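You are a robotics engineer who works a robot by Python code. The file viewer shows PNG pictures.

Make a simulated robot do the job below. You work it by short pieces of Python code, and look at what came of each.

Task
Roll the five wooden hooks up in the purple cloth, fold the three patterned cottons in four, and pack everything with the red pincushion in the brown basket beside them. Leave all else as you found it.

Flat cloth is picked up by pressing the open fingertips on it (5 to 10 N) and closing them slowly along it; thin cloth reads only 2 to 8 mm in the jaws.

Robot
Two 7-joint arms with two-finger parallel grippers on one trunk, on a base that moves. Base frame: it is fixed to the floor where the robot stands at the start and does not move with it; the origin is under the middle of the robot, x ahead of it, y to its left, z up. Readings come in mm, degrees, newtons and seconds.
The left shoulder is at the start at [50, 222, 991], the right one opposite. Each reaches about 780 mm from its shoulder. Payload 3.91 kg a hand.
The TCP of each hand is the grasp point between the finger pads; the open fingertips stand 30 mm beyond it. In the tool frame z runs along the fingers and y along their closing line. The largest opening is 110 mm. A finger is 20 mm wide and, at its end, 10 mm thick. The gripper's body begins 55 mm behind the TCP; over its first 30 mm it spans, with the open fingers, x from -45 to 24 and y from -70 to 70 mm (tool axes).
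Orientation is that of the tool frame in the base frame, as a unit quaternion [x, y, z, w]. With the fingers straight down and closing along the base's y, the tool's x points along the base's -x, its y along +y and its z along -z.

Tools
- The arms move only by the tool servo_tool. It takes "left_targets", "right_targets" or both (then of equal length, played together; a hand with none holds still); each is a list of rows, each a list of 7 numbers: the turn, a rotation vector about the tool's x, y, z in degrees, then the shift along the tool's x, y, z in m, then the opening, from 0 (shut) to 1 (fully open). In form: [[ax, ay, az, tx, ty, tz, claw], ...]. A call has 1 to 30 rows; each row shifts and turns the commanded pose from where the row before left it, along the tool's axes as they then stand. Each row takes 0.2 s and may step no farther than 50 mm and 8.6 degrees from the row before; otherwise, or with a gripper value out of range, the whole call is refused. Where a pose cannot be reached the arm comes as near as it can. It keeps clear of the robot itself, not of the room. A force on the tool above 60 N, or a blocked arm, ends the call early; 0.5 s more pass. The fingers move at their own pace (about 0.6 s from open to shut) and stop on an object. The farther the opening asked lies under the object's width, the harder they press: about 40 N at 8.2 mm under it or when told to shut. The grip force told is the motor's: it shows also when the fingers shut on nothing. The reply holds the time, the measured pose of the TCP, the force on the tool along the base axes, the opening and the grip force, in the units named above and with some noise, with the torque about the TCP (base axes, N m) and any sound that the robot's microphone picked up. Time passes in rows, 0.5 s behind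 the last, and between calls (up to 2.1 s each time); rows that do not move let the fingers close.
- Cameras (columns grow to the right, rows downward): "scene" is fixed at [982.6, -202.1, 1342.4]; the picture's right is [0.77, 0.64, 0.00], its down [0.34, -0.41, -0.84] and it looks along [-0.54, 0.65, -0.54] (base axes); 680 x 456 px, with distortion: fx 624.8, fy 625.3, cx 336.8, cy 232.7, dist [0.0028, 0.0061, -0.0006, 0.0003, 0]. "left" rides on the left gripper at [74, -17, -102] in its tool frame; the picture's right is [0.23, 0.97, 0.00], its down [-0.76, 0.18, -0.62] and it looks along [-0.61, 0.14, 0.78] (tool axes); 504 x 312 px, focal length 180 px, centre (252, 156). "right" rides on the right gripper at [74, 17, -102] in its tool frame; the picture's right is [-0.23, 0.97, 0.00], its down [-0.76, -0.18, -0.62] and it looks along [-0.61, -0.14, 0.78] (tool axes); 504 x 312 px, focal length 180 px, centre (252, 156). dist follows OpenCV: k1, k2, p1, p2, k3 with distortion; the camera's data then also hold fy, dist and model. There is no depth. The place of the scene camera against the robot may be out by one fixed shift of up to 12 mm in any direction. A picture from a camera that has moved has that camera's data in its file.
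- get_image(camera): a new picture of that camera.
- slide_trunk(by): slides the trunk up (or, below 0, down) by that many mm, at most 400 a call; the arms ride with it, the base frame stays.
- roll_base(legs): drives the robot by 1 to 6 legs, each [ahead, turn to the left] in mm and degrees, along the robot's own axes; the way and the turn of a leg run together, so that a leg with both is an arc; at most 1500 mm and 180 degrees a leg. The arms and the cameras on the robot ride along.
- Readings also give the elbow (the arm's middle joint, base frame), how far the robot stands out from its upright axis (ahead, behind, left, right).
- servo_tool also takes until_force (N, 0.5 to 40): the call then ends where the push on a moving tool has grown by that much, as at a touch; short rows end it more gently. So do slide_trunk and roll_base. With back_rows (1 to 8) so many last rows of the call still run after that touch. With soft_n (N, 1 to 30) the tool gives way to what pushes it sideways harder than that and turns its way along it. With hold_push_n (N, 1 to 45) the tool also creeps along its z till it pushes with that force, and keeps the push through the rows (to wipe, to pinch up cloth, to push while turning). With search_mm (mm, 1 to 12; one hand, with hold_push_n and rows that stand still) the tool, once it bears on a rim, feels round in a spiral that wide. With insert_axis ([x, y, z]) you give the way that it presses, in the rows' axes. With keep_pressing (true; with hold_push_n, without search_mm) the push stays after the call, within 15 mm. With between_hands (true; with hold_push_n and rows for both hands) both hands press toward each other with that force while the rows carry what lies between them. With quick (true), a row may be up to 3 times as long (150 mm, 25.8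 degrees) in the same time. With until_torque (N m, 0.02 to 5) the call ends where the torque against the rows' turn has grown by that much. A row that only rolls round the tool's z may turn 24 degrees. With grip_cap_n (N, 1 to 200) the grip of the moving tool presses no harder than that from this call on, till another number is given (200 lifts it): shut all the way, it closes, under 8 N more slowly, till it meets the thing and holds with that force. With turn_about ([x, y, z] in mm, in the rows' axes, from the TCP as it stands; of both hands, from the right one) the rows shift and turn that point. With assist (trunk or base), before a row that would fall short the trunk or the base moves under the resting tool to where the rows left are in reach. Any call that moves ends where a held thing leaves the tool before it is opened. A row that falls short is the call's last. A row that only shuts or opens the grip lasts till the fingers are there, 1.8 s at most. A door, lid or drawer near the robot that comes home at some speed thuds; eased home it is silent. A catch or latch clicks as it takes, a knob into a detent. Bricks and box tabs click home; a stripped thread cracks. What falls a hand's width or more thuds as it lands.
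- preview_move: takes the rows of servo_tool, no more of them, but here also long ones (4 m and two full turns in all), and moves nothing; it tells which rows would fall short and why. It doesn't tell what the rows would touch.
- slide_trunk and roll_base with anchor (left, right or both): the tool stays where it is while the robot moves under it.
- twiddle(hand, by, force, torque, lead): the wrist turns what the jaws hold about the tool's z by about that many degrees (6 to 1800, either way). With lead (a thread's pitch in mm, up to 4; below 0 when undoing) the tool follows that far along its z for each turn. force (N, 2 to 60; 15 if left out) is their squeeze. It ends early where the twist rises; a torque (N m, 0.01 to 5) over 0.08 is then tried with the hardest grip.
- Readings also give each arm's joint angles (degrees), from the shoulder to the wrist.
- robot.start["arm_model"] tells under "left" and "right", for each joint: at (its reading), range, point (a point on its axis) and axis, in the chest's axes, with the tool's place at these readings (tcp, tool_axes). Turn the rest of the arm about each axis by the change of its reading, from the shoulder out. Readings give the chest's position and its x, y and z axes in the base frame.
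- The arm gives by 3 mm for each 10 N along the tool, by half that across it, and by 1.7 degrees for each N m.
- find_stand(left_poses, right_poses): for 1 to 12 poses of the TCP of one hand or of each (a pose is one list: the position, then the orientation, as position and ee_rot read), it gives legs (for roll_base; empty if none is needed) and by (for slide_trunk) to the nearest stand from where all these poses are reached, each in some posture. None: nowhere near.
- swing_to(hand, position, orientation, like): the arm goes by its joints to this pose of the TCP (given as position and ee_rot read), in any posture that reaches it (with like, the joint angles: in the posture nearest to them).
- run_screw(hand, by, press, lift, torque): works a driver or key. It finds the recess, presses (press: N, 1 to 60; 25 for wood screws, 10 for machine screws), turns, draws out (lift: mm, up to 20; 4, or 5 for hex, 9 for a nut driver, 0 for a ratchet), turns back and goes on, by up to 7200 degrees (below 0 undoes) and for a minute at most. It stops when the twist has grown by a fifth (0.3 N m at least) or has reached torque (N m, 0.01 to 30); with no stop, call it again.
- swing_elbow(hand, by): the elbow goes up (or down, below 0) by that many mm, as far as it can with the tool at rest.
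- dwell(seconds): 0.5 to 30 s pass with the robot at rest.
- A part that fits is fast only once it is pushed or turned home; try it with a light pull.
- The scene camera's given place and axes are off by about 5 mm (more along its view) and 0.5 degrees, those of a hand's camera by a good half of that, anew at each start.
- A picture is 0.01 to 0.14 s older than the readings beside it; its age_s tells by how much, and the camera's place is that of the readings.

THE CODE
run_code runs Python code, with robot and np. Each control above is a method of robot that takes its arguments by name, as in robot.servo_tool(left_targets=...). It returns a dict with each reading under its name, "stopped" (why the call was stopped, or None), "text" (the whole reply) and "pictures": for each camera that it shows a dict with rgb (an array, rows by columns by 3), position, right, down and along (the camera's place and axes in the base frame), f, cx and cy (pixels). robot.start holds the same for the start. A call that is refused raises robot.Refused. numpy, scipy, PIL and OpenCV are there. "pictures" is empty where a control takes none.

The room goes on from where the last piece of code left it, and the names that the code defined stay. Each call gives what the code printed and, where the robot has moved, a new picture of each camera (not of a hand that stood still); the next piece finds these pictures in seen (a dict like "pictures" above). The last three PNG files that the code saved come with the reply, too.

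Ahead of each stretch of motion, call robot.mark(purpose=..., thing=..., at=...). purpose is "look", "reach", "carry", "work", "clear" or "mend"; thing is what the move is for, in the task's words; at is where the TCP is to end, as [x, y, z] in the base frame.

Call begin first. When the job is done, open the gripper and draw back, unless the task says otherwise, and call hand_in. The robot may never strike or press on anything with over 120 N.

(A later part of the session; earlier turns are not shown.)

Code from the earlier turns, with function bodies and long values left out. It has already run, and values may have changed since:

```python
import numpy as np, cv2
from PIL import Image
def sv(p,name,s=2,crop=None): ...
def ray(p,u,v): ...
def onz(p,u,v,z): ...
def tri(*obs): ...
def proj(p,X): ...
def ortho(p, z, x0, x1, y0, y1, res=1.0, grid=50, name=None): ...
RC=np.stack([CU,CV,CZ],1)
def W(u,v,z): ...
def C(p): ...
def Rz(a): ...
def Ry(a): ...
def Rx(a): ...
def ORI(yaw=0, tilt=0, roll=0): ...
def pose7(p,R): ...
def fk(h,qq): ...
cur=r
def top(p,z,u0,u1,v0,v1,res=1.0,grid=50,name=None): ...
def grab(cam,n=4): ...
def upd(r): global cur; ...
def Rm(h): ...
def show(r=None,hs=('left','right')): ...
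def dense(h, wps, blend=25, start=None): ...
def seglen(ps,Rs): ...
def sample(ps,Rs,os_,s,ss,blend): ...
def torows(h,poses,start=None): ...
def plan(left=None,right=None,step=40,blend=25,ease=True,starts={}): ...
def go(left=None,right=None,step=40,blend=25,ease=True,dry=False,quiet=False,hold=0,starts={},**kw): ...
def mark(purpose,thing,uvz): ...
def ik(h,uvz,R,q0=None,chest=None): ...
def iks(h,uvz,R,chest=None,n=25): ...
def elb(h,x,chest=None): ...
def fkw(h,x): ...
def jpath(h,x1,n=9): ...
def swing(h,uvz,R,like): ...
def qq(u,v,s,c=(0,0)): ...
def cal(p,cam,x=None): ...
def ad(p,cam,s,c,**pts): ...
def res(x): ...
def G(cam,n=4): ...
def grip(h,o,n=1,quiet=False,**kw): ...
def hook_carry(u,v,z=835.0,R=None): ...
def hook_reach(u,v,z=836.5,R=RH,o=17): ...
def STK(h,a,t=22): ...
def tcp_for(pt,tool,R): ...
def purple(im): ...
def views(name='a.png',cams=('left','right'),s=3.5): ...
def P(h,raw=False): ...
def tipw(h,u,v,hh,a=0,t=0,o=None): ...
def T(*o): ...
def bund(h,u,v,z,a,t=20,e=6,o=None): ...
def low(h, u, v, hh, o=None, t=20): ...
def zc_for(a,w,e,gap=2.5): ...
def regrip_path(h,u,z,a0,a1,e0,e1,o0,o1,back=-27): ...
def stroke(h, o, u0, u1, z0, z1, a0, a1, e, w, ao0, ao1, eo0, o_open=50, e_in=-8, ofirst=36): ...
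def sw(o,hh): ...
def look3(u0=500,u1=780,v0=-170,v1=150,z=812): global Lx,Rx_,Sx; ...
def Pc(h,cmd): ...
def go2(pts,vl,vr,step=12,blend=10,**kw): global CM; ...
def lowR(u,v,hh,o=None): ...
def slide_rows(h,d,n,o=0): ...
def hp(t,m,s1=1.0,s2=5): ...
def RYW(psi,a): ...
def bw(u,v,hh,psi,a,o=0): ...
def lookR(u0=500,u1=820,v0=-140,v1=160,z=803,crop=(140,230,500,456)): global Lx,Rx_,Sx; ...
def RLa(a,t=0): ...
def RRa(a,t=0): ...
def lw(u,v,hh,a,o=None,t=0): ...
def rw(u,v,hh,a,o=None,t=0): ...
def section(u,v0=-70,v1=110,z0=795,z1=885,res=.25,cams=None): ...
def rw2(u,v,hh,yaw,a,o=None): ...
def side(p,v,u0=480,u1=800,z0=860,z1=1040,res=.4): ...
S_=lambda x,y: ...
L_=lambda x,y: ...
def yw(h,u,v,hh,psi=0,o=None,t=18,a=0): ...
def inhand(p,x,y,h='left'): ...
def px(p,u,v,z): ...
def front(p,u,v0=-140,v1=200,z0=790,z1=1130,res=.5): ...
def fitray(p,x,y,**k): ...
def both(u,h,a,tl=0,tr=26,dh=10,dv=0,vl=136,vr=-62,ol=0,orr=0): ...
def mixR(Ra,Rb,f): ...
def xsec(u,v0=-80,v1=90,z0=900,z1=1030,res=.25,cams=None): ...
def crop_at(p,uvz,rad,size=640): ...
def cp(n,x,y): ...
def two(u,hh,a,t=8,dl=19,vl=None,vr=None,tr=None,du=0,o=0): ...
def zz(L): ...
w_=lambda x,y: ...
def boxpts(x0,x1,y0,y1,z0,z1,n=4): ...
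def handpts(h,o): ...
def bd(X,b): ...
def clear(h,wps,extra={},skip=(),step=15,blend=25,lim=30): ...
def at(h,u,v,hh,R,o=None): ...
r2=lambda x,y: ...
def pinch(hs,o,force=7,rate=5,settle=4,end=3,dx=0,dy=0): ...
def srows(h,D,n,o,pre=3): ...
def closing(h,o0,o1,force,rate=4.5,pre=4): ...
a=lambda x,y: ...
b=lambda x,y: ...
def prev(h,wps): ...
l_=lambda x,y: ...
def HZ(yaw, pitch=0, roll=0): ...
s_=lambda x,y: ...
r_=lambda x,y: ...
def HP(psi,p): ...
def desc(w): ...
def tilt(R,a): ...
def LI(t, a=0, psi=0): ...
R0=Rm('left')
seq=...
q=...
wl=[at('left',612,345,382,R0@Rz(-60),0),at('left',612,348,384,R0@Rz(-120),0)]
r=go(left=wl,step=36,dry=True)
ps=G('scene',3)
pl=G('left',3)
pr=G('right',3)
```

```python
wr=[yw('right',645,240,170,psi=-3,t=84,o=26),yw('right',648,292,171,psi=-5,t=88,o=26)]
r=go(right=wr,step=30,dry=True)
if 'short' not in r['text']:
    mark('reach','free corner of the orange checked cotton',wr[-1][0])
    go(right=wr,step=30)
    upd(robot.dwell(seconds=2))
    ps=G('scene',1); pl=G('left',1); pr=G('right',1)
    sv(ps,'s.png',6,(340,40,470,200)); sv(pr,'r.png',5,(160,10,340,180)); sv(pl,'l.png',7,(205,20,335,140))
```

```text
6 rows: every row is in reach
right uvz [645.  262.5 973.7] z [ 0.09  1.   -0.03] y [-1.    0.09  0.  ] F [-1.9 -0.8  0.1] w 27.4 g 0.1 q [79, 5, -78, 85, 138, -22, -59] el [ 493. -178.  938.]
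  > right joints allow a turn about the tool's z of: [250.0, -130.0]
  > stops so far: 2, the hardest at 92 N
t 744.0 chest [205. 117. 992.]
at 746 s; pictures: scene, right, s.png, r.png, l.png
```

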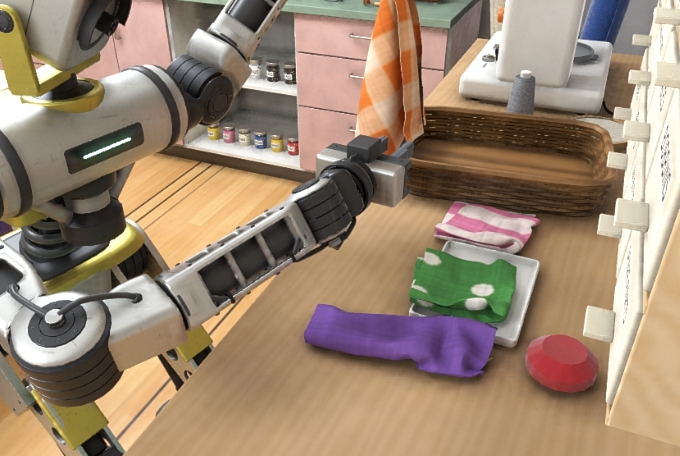

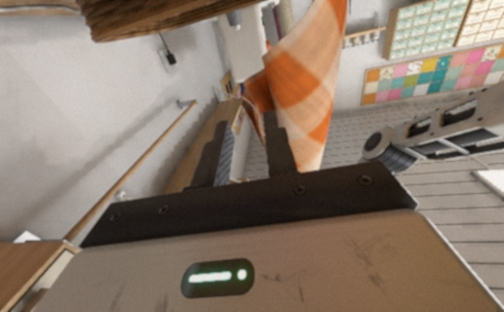

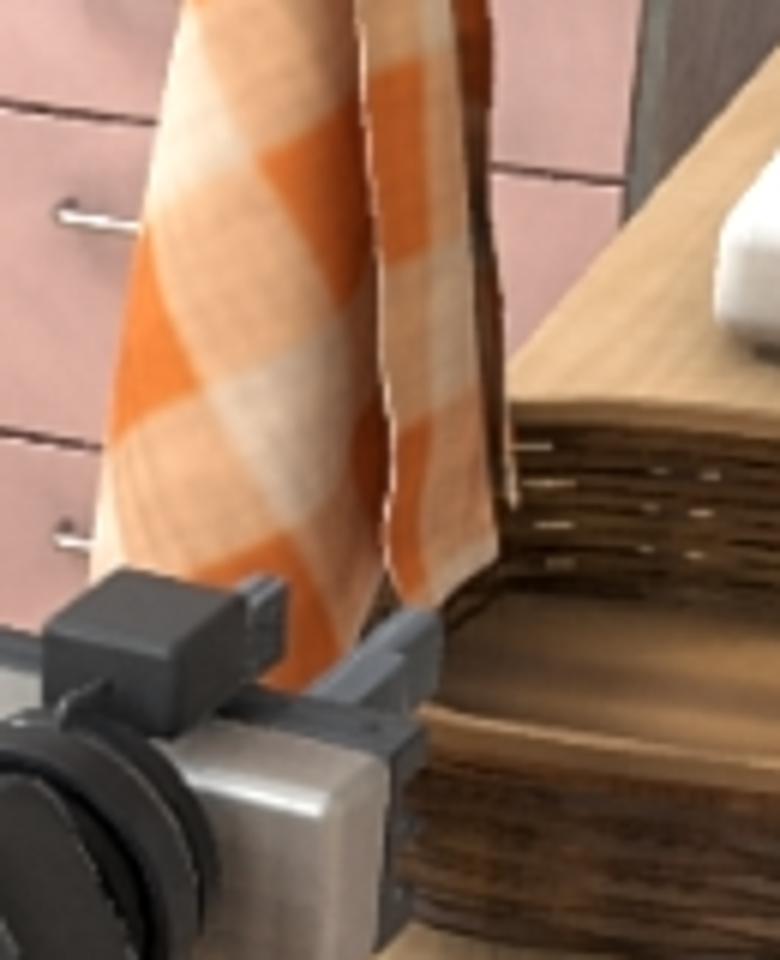

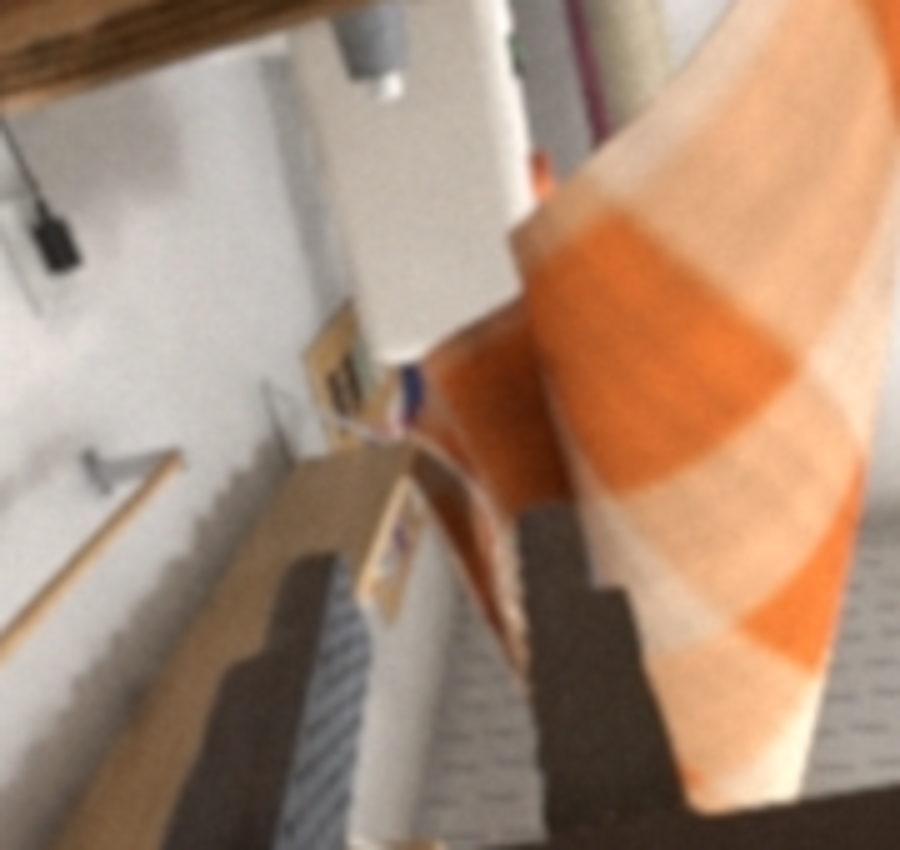

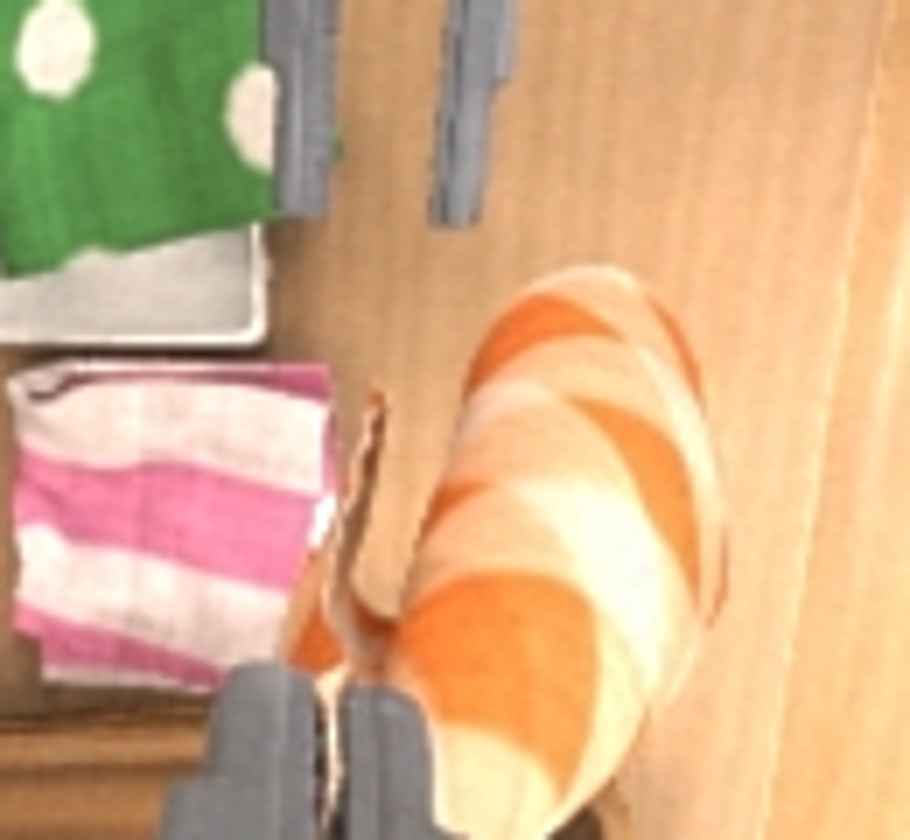

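```python
a=qq(400,428,5,(160,10)); b=qq(377,385,7,(205,20)); c=qq(422,622,6,(340,40))
print(T((pr,*a),(pl,*b))); print(T((pr,*a),(pl,*b),(ps,*c)))
print(T((pr,*qq(425,355,5,(160,10))),(ps,*qq(497,555,6,(340,40)))))
print(T((pr,*qq(483,490,5,(160,10))),(ps,*qq(388,565,6,(340,40)))))
print(px(pl,648,292,972), px(pl,650,328,960))
```

```text
(array([654. , 326.4, 956.9]), [2.2, 2.2])
(array([654.3, 327.7, 958.9]), [2.4, 3.0, 2.2])
(array([658.5, 379.7, 958.5]), [0.0, 0.0])
(array([644.6, 330.3, 973.4]), [0.7, 0.7])
[258.7548779   53.25967666] [259.04504722  75.31435596]
at 746 s; pictures: none, as the robot has not moved
```

```python
w=yw('right',651,352,169,psi=-5,t=88,o=26)
mark('reach','free corner of the orange checked cotton',w[0])
go(right=[w],step=25,quiet=True)
pl=G('left',1); pr=G('right',1)
sv(pl,'l0.png',6,(205,20,335,140))
grip('right',0,2)
pl=G('left',1); pr=G('right',1)
sv(pr,'r.png',5,(160,10,340,180)); sv(pl,'l.png',6,(205,20,335,140))
```

```text
right uvz [648.3 321.9 970.6] z [ 0.08  1.   -0.03] y [-1.    0.08  0.  ] F [-1.  -1.2  0.6] w 1.7 g 39.6 q [78, -6, -78, 74, 135, -22, -59] el [ 500. -120.  936.]
  > right joints allow a turn about the tool's z of: [250.0, -130.0]
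  > stops so far: 2, the hardest at 92 N
t 748.8 chest [205. 117. 992.]
at 749 s; pictures: scene, right, l0.png, r.png, l.png
```

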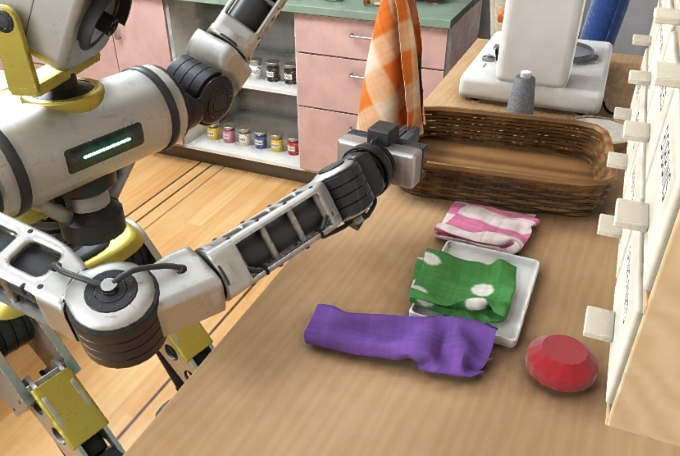

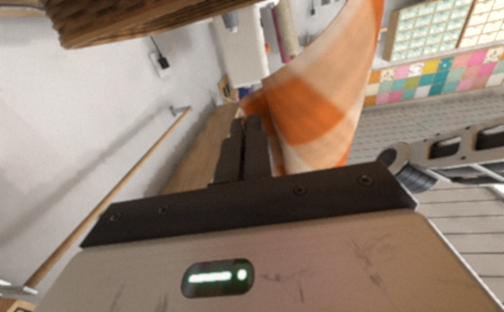

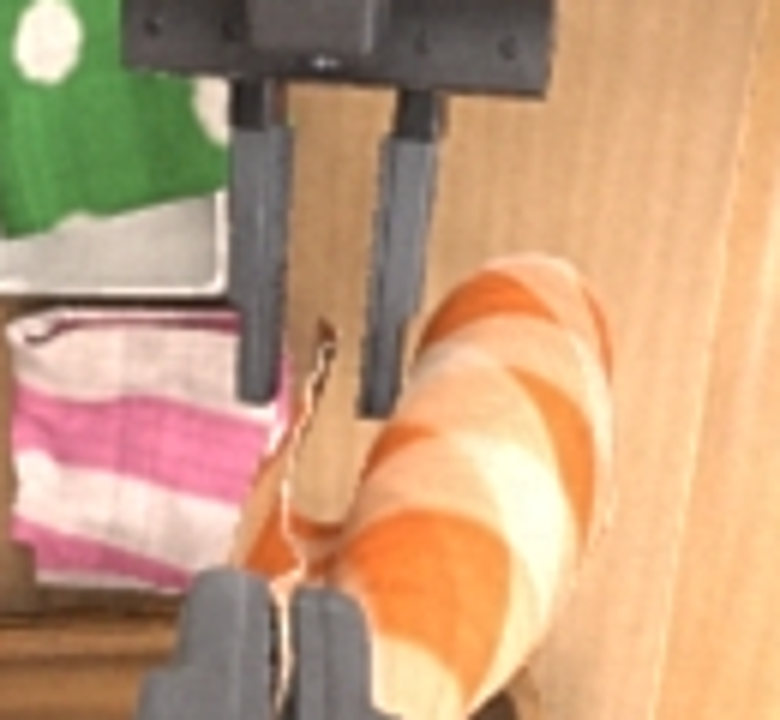

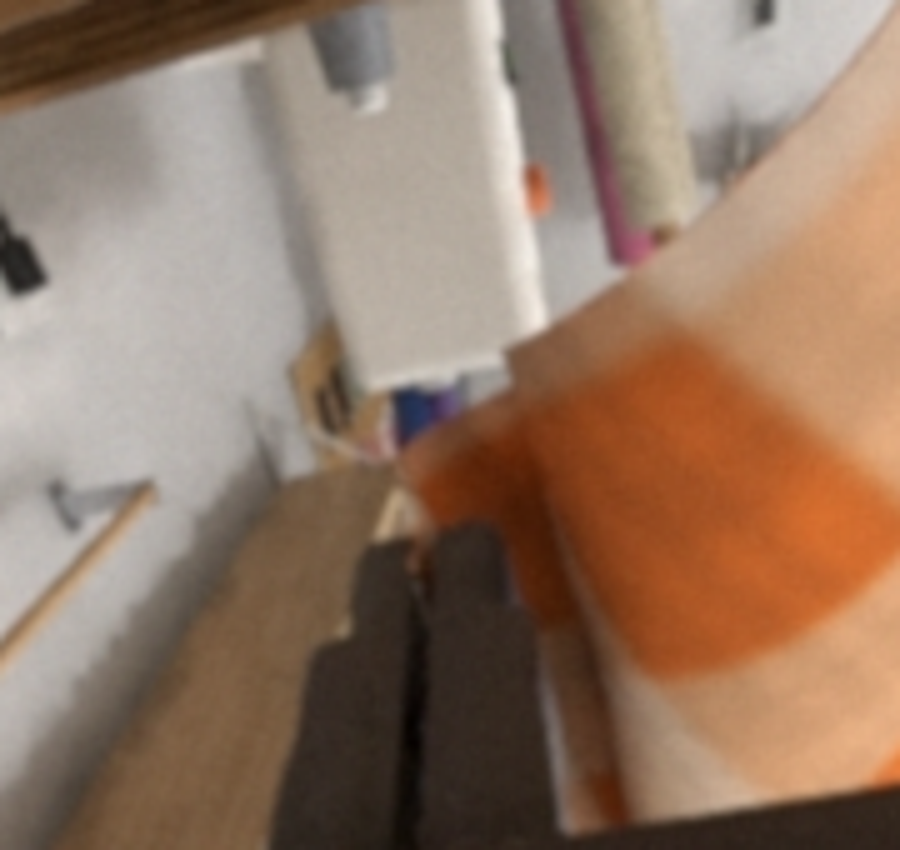

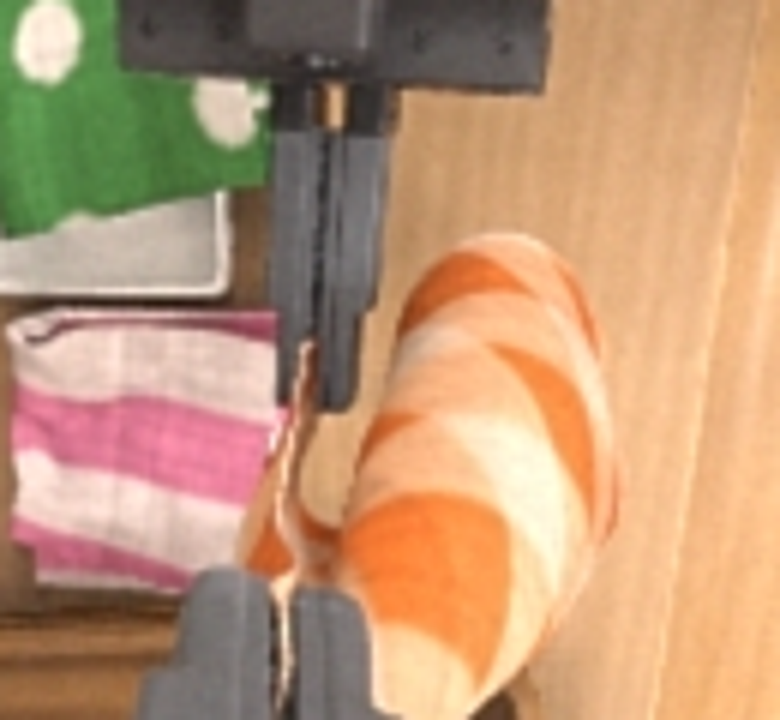

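```python
SL_=[at('left',572,366,362,LI(28,-14,-8),0),at('left',522,377,315,LI(48,-7),0),at('left',496,378,268,LI(58,-4),0)]
SR_=[yw('right',596,285,190,psi=-3,t=70,o=0),yw('right',528,205,228,psi=0,t=42,a=-2,o=0),yw('right',496,175,252,psi=0,t=12,a=-4,o=0)]
pl_=plan(SL_,SR_,34,25)
def tipof(w): return np.array(w[0])+(RC.T@w[1])@np.array([0,0,30.])
print([round(float(np.linalg.norm(tipof(a)-tipof(b)))) for a,b in zip(pl_['left'],pl_['right'])])
r=go(left=SL_,right=SR_,step=34,dry=True)
if 'short' not in r['text']:
    mark('work','orange checked cotton: spread it between both hands',SL_[-1][0])
    go(left=SL_,right=SR_,step=34)
    upd(robot.dwell(seconds=1.5))
    ps=G('scene',1); pl=G('left',1); pr=G('right',1)
    sv(ps,'s.png',2); sv(pl,'l.png',2.5); sv(pr,'r.png',2.5)
```

```text
[212, 202, 195, 190, 184, 181, 182, 188, 192, 193, 194, 197, 201, 204]
14 rows: every row is in reach
left uvz [ 494.3  403.8 1084.5] z [ 0.03 -0.85 -0.53] y [-1.    0.   -0.07] F [ 0.9 -4.   1.3] w 1.7 g 39.7 q [150, 104, -93, 112, 150, -102, 145] el [337. 616. 945.]
right uvz [ 492.2  169.7 1082.1] z [ 0.07  0.21 -0.98] y [-1.    0.   -0.07] F [-0.3  1.2 -0.8] w 1.7 g 40.6 q [142, 2, -90, 86, 142, -82, -16] el [ 387. -141. 1228.]
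  > left joints allow a turn about the tool's z of: [320.0, -30.0]
  > right joints allow a turn about the tool's z of: [200.0, -170.0]
  > stops so far: 2, the hardest at 92 N
t 752.5 chest [205. 117. 992.]
at 754 s; pictures: scene, right, left, s.png, l.png, r.png
```

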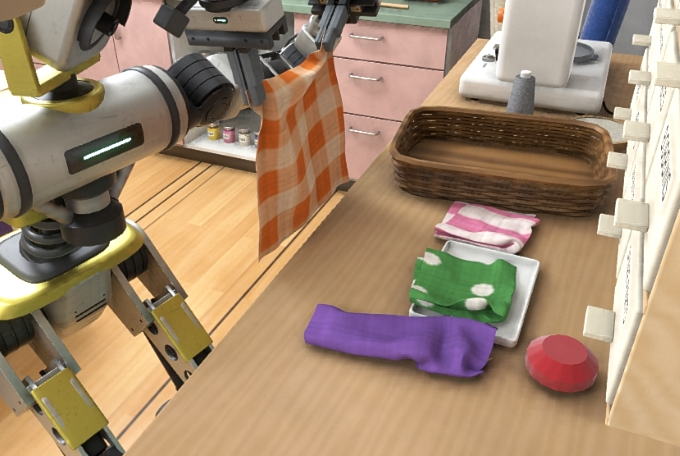

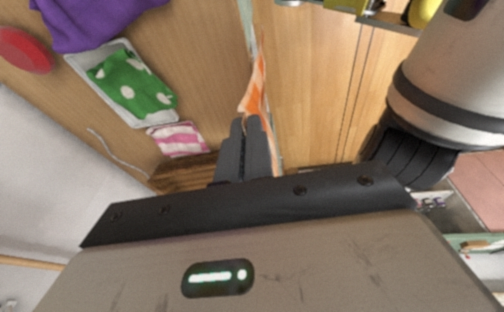

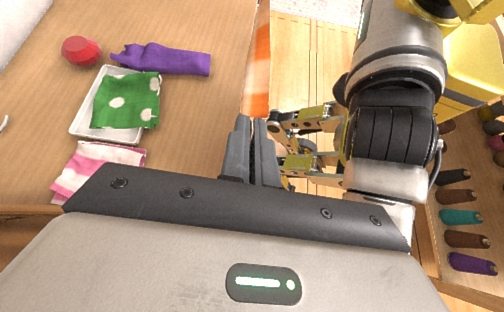

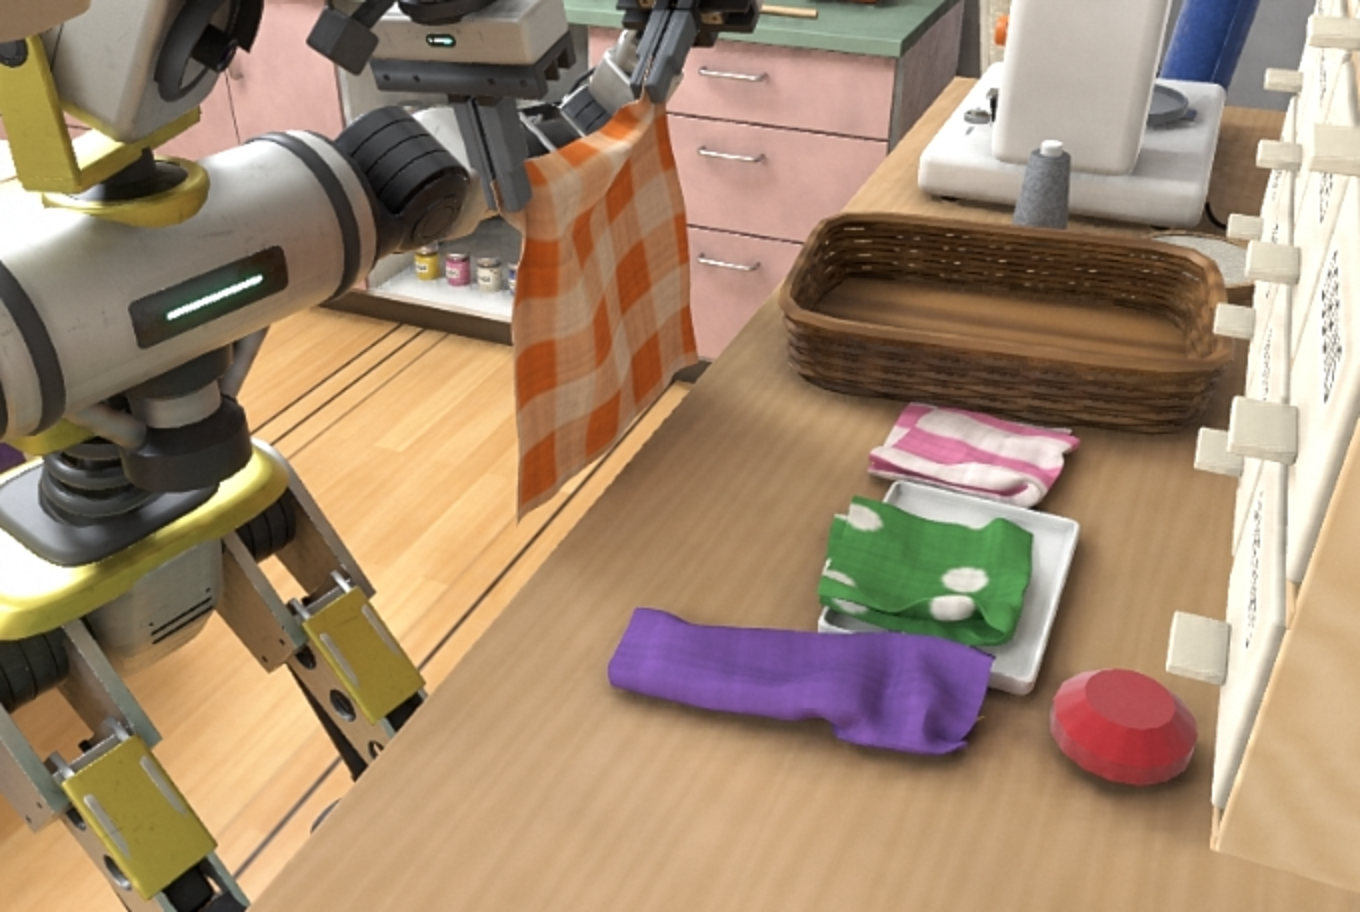

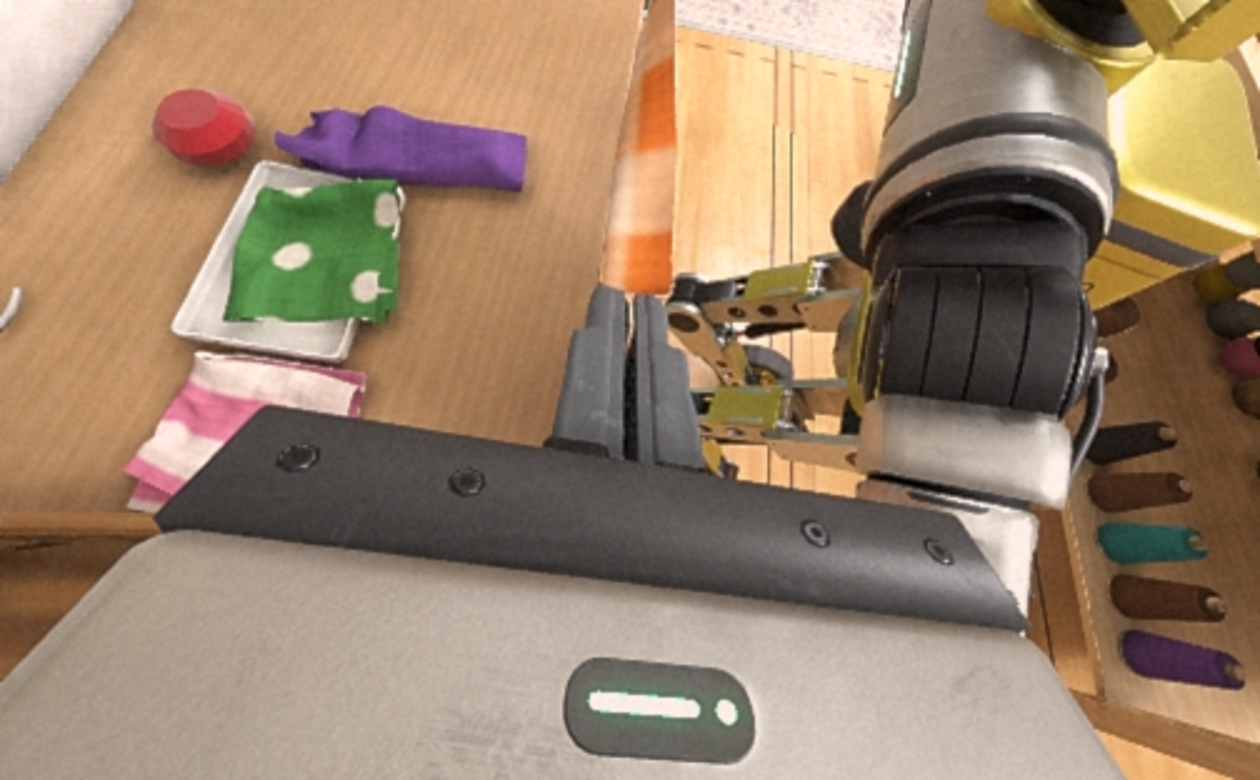

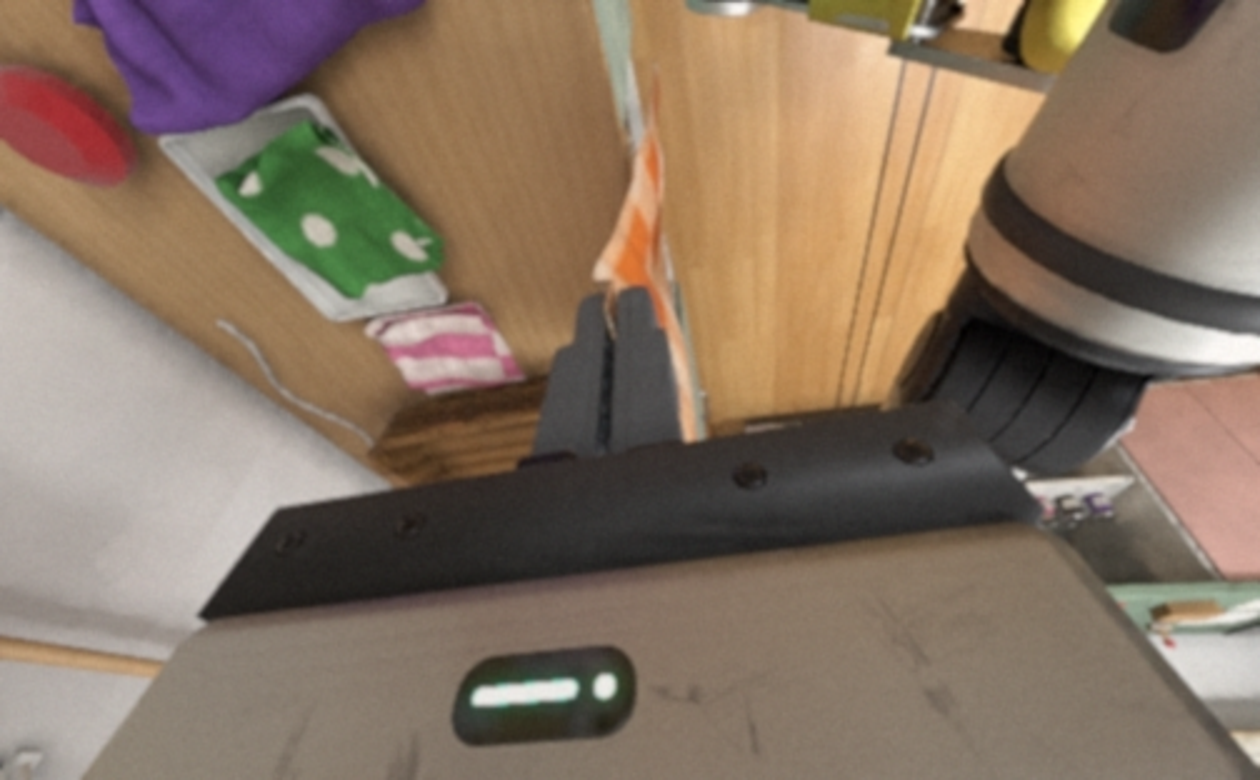

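```python
ps=G('scene',3)
im=front(ps,497,v0=100,v1=480,z0=750,z1=1130,res=.4); Image.fromarray(im).save('f.png')
for n,(x,y) in dict(BR=(519,522),BL=(697,363),TR=(527,160),TL=(648,100)).items(): print(n,fitray(ps,*qq(x,y,2),u=497))
print(T((ps,*qq(519,522,2)),(pr,*qq(658,68,2.5))))
```

```text
BR [497.  150.9 825.2]
BL [497.  483.4 792.1]
TR [ 497.   194.9 1074.7]
TL [ 497.   379.9 1063.5]
(array([478.7, 181.1, 801. ]), [0.4, 0.4])
at 754 s; pictures: f.png
```

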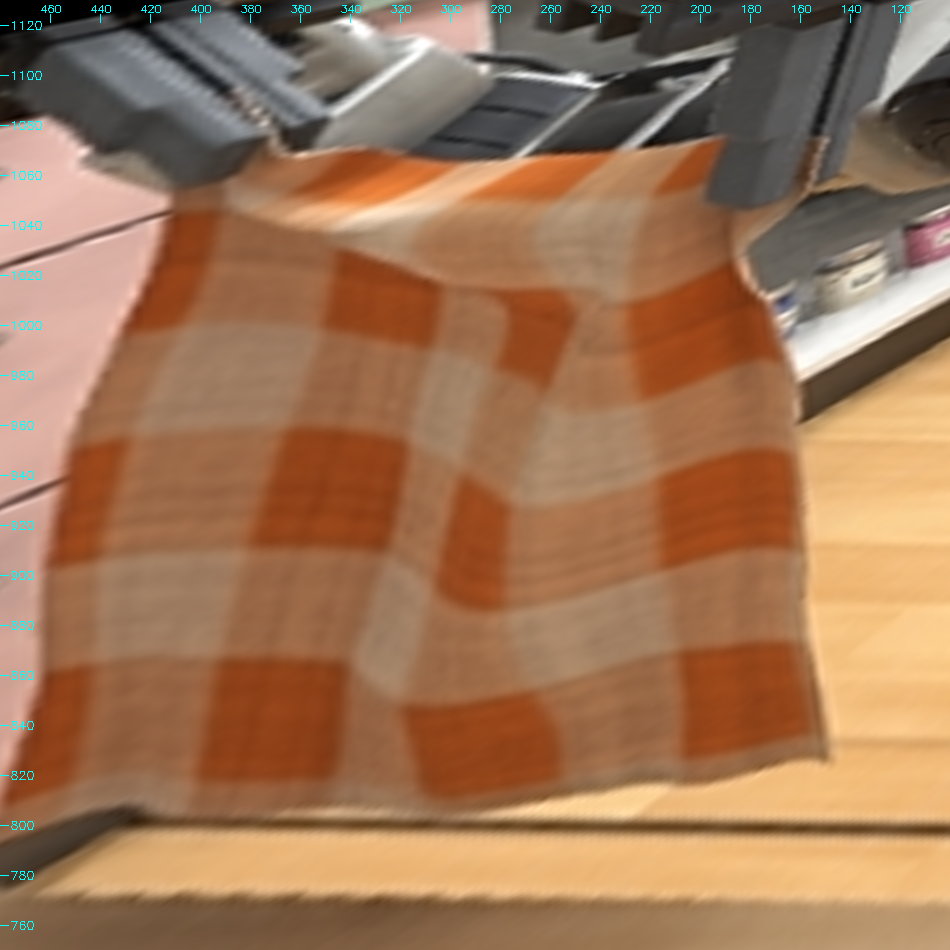

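```python
vL,vR=369,158
DL=[at('left',490,vL,232,LI(60,-4),0),at('left',555,vL,218,LI(60,-4),0),at('left',640,vL,170,LI(60,-6),0),at('left',700,vL,138,LI(60,-9),0),at('left',730,vL,130,LI(60,-11),0)]
DR=[yw('right',490,vR,218,t=6,a=-4,o=0),yw('right',555,vR,204,t=6,a=-5,o=0),yw('right',640,vR,156,t=8,a=-10,o=0),yw('right',700,vR,124,t=10,a=-16,o=0),yw('right',730,vR,116,t=10,a=-20,o=0)]
clear('left',DL,lim=45); clear('right',DR,lim=45)
r=go(left=DL,right=DR,step=24,dry=True)
if 'short' not in r['text']:
    mark('work','orange checked cotton: lay it on the counter for folding',DL[-1][0])
    go(left=DL,right=DR,step=24)
    ps=G('scene',3); pl=G('left',1); pr=G('right',1)
    sv(ps,'s.png',4,(230,90,560,360)); top(ps,802,480,760,100,480,.4,20,'t.png')
```

```text
{('body', 'basket'): (33, 20, 21), ('motor', 'basket'): (44, 20, 21)}
{}
14 rows: every row is in reach
left uvz [728.8 395.1 946.1] z [ 0.1  -0.87 -0.49] y [-0.98 -0.   -0.19] F [-0.1 -4.6  0.9] w 1.7 g 39.6 q [125, 80, -122, 80, 154, -76, 88] el [ 423.  593. 1022.]
right uvz [719.9 152.8 944. ] z [ 0.34  0.17 -0.93] y [-0.94 -0.   -0.34] F [-1.8  0.3  0. ] w 1.7 g 39.8 q [121, -10, -110, 63, 119, -64, -37] el [ 468.  -98. 1136.]
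  > left joints allow a turn about the tool's z of: [260.0, -80.0]
  > right joints allow a turn about the tool's z of: [190.0, -140.0]
  > stops so far: 2, the hardest at 92 N
t 757.3 chest [205. 117. 991.]
at 758 s; pictures: scene, right, left, s.png, t.png
```

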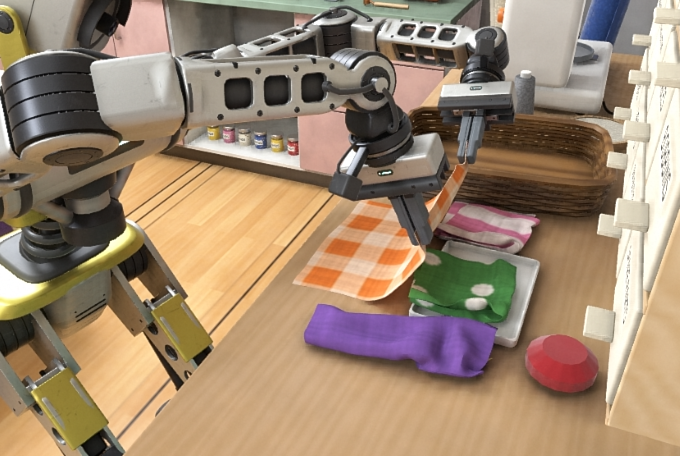

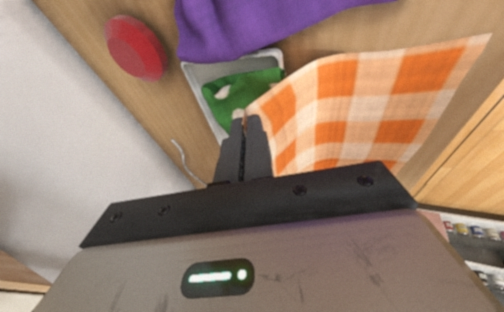

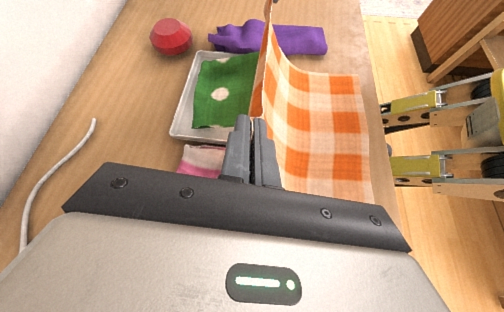

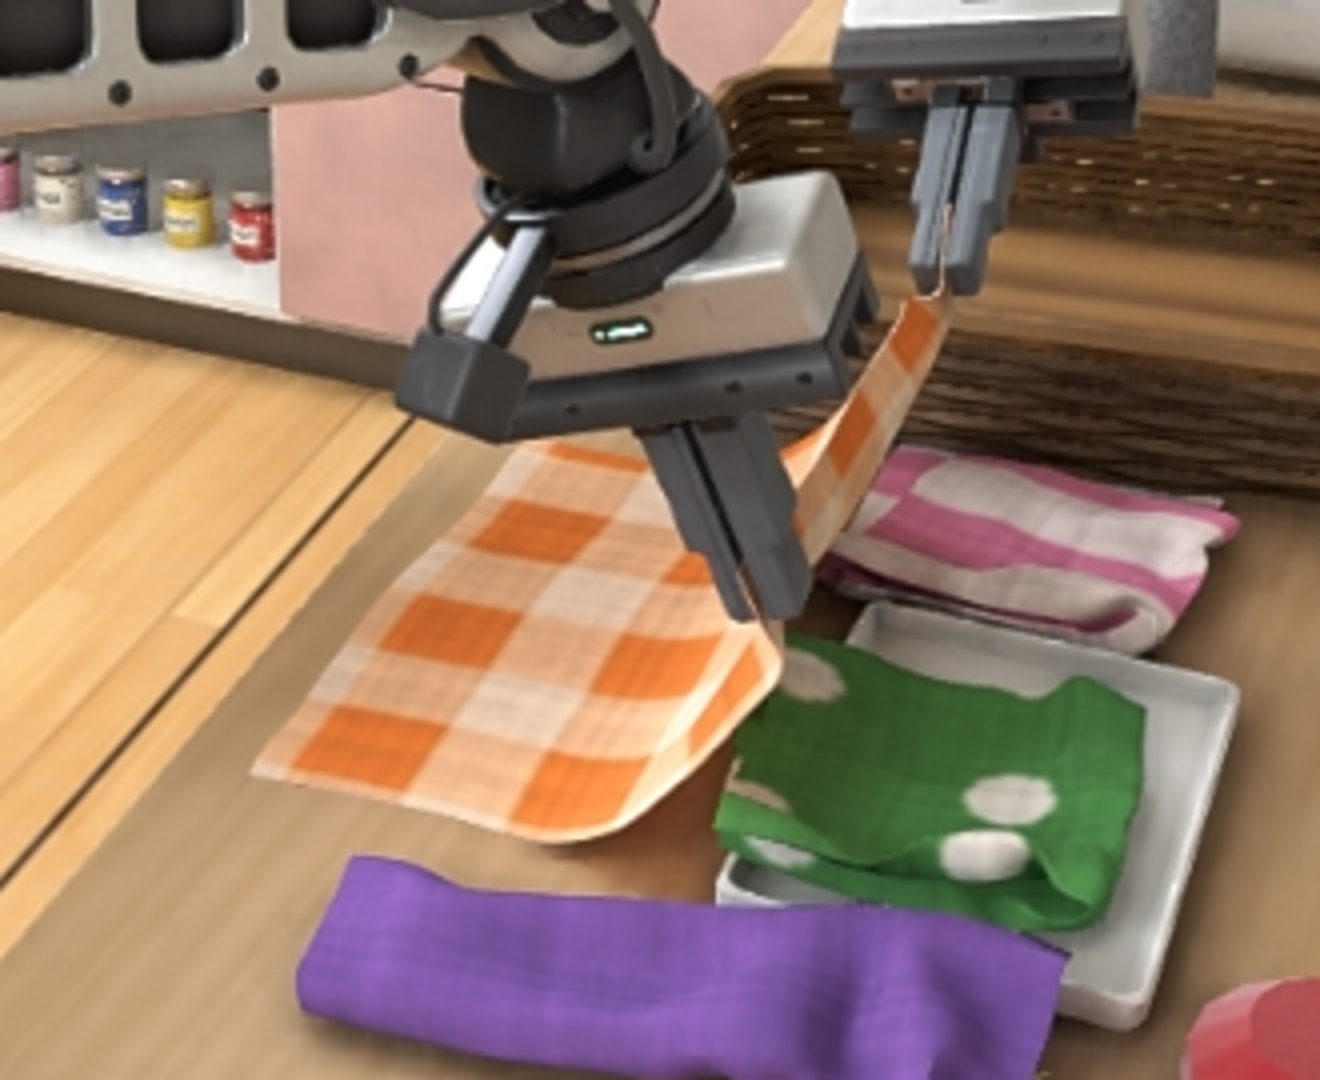

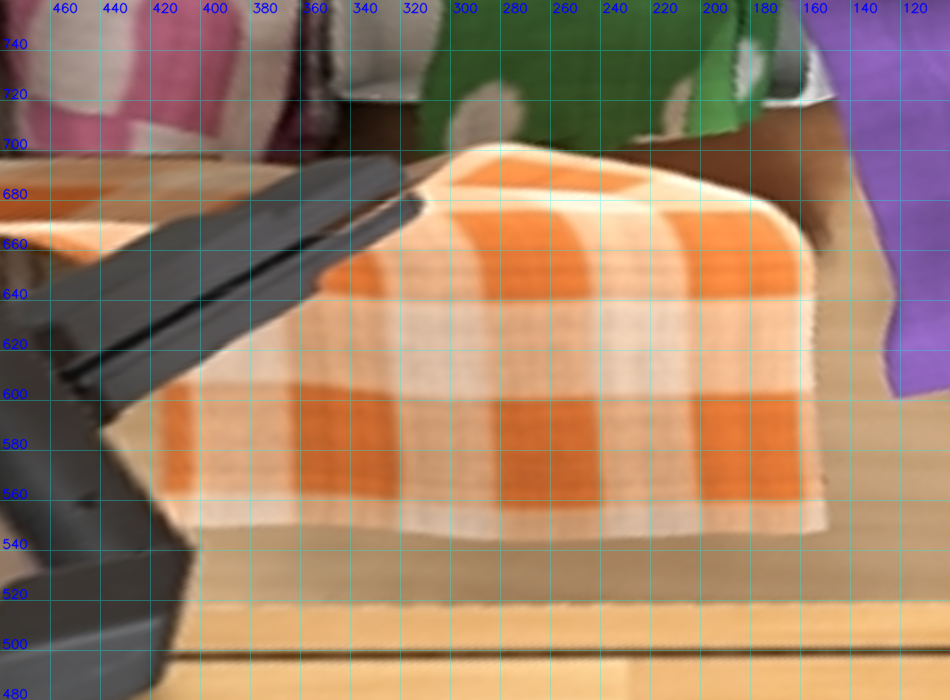

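```python
FL=[at('left',704,371,124,LI(59,-11),0),at('left',672,373,114,LI(58,-12),0),at('left',622,375,86,LI(53,-15),0),at('left',587,376,48,LI(45,-19),0),at('left',571,376,16,LI(38,-22),0)]
FR=[yw('right',706,160,111,t=9,a=-18,o=0),yw('right',675,162,102,t=8,a=-16,o=0),yw('right',627,164,75,t=7,a=-14,o=0),yw('right',592,165,39,t=6,a=-14,o=0),yw('right',576,165,10,t=6,a=-15,o=0)]
clear('left',FL,lim=45); clear('right',FR,lim=45,extra={'roll':(605,840,40,135,800,830)})
r=go(left=FL,right=FR,step=20,dry=True)
```

```text
{('body', 'table'): (35, 15, 16), ('body', 'basket'): (2, 13, 16), ('motor', 'basket'): (0, 15, 16), ('wrist', 'basket'): (36, 15, 16), ('fing', 'table'): (5, 15, 16), ('fing', 'basket'): (37, 11, 16)}
{('fing', 'table'): (5, 13, 14), ('fing', 'roll'): (21, 11, 14)}
12 rows: every row is in reach
at 758 s; pictures: scene
```

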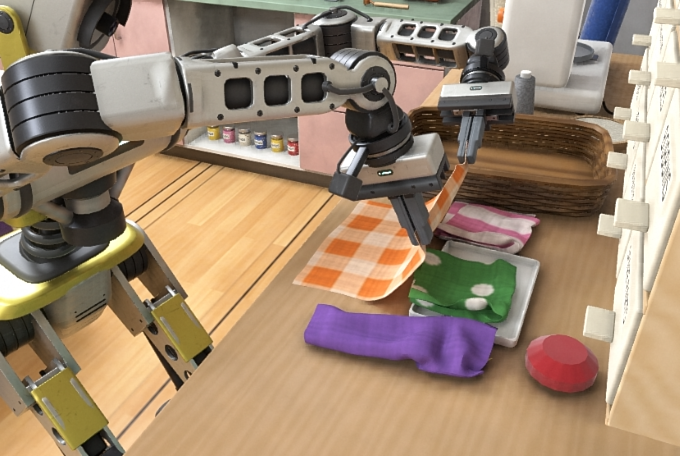

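```python
FL=[at('left',704,371,124,LI(58,-11),0),at('left',672,373,114,LI(55,-13),0),at('left',622,375,86,LI(47,-18),0),at('left',587,377,48,LI(38,-24),0),at('left',571,378,16,LI(33,-28),0)]
clear('left',FL,lim=45)
r=go(left=FL,right=FR,step=20,dry=True)
if 'short' not in r['text']:
    mark('work','orange checked cotton: first fold',FL[-1][0])
    go(left=FL,right=FR,step=20)
    ps=G('scene',3); pl=G('left',1); pr=G('right',1)
    sv(ps,'s.png',4,(230,90,560,360)); sv(pl,'l.png',3,(100,0,450,220)); sv(pr,'r.png',3,(100,0,450,220))
```

```text
{('body', 'table'): (37, 15, 16), ('body', 'basket'): (10, 13, 16), ('motor', 'basket'): (12, 15, 16), ('fing', 'table'): (5, 15, 16)}
12 rows: every row is in reach
left uvz [557.2 393.3 839.5] z [ 0.39 -0.54 -0.74] y [-0.88  0.   -0.47] F [-0.5 -7.7  0.4] w 1.7 g 39.6 q [120, 126, -110, 137, 102, -68, 106] el [222. 598. 908.]
right uvz [567.8 163.2 840.7] z [ 0.26  0.11 -0.96] y [-0.97  0.   -0.26] F [0.6 3.3 1.4] w 1.7 g 39.7 q [128, -9, -116, 101, 110, -49, -3] el [ 448.  -99. 1166.]
  > left joints allow a turn about the tool's z of: [280.0, -70.0]
  > right joints allow a turn about the tool's z of: [140.0, -170.0]
  > stops so far: 2, the hardest at 92 N
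t 760.5 chest [205. 117. 992.]
at 760 s; pictures: scene, right, left, s.png, l.png, r.png
```

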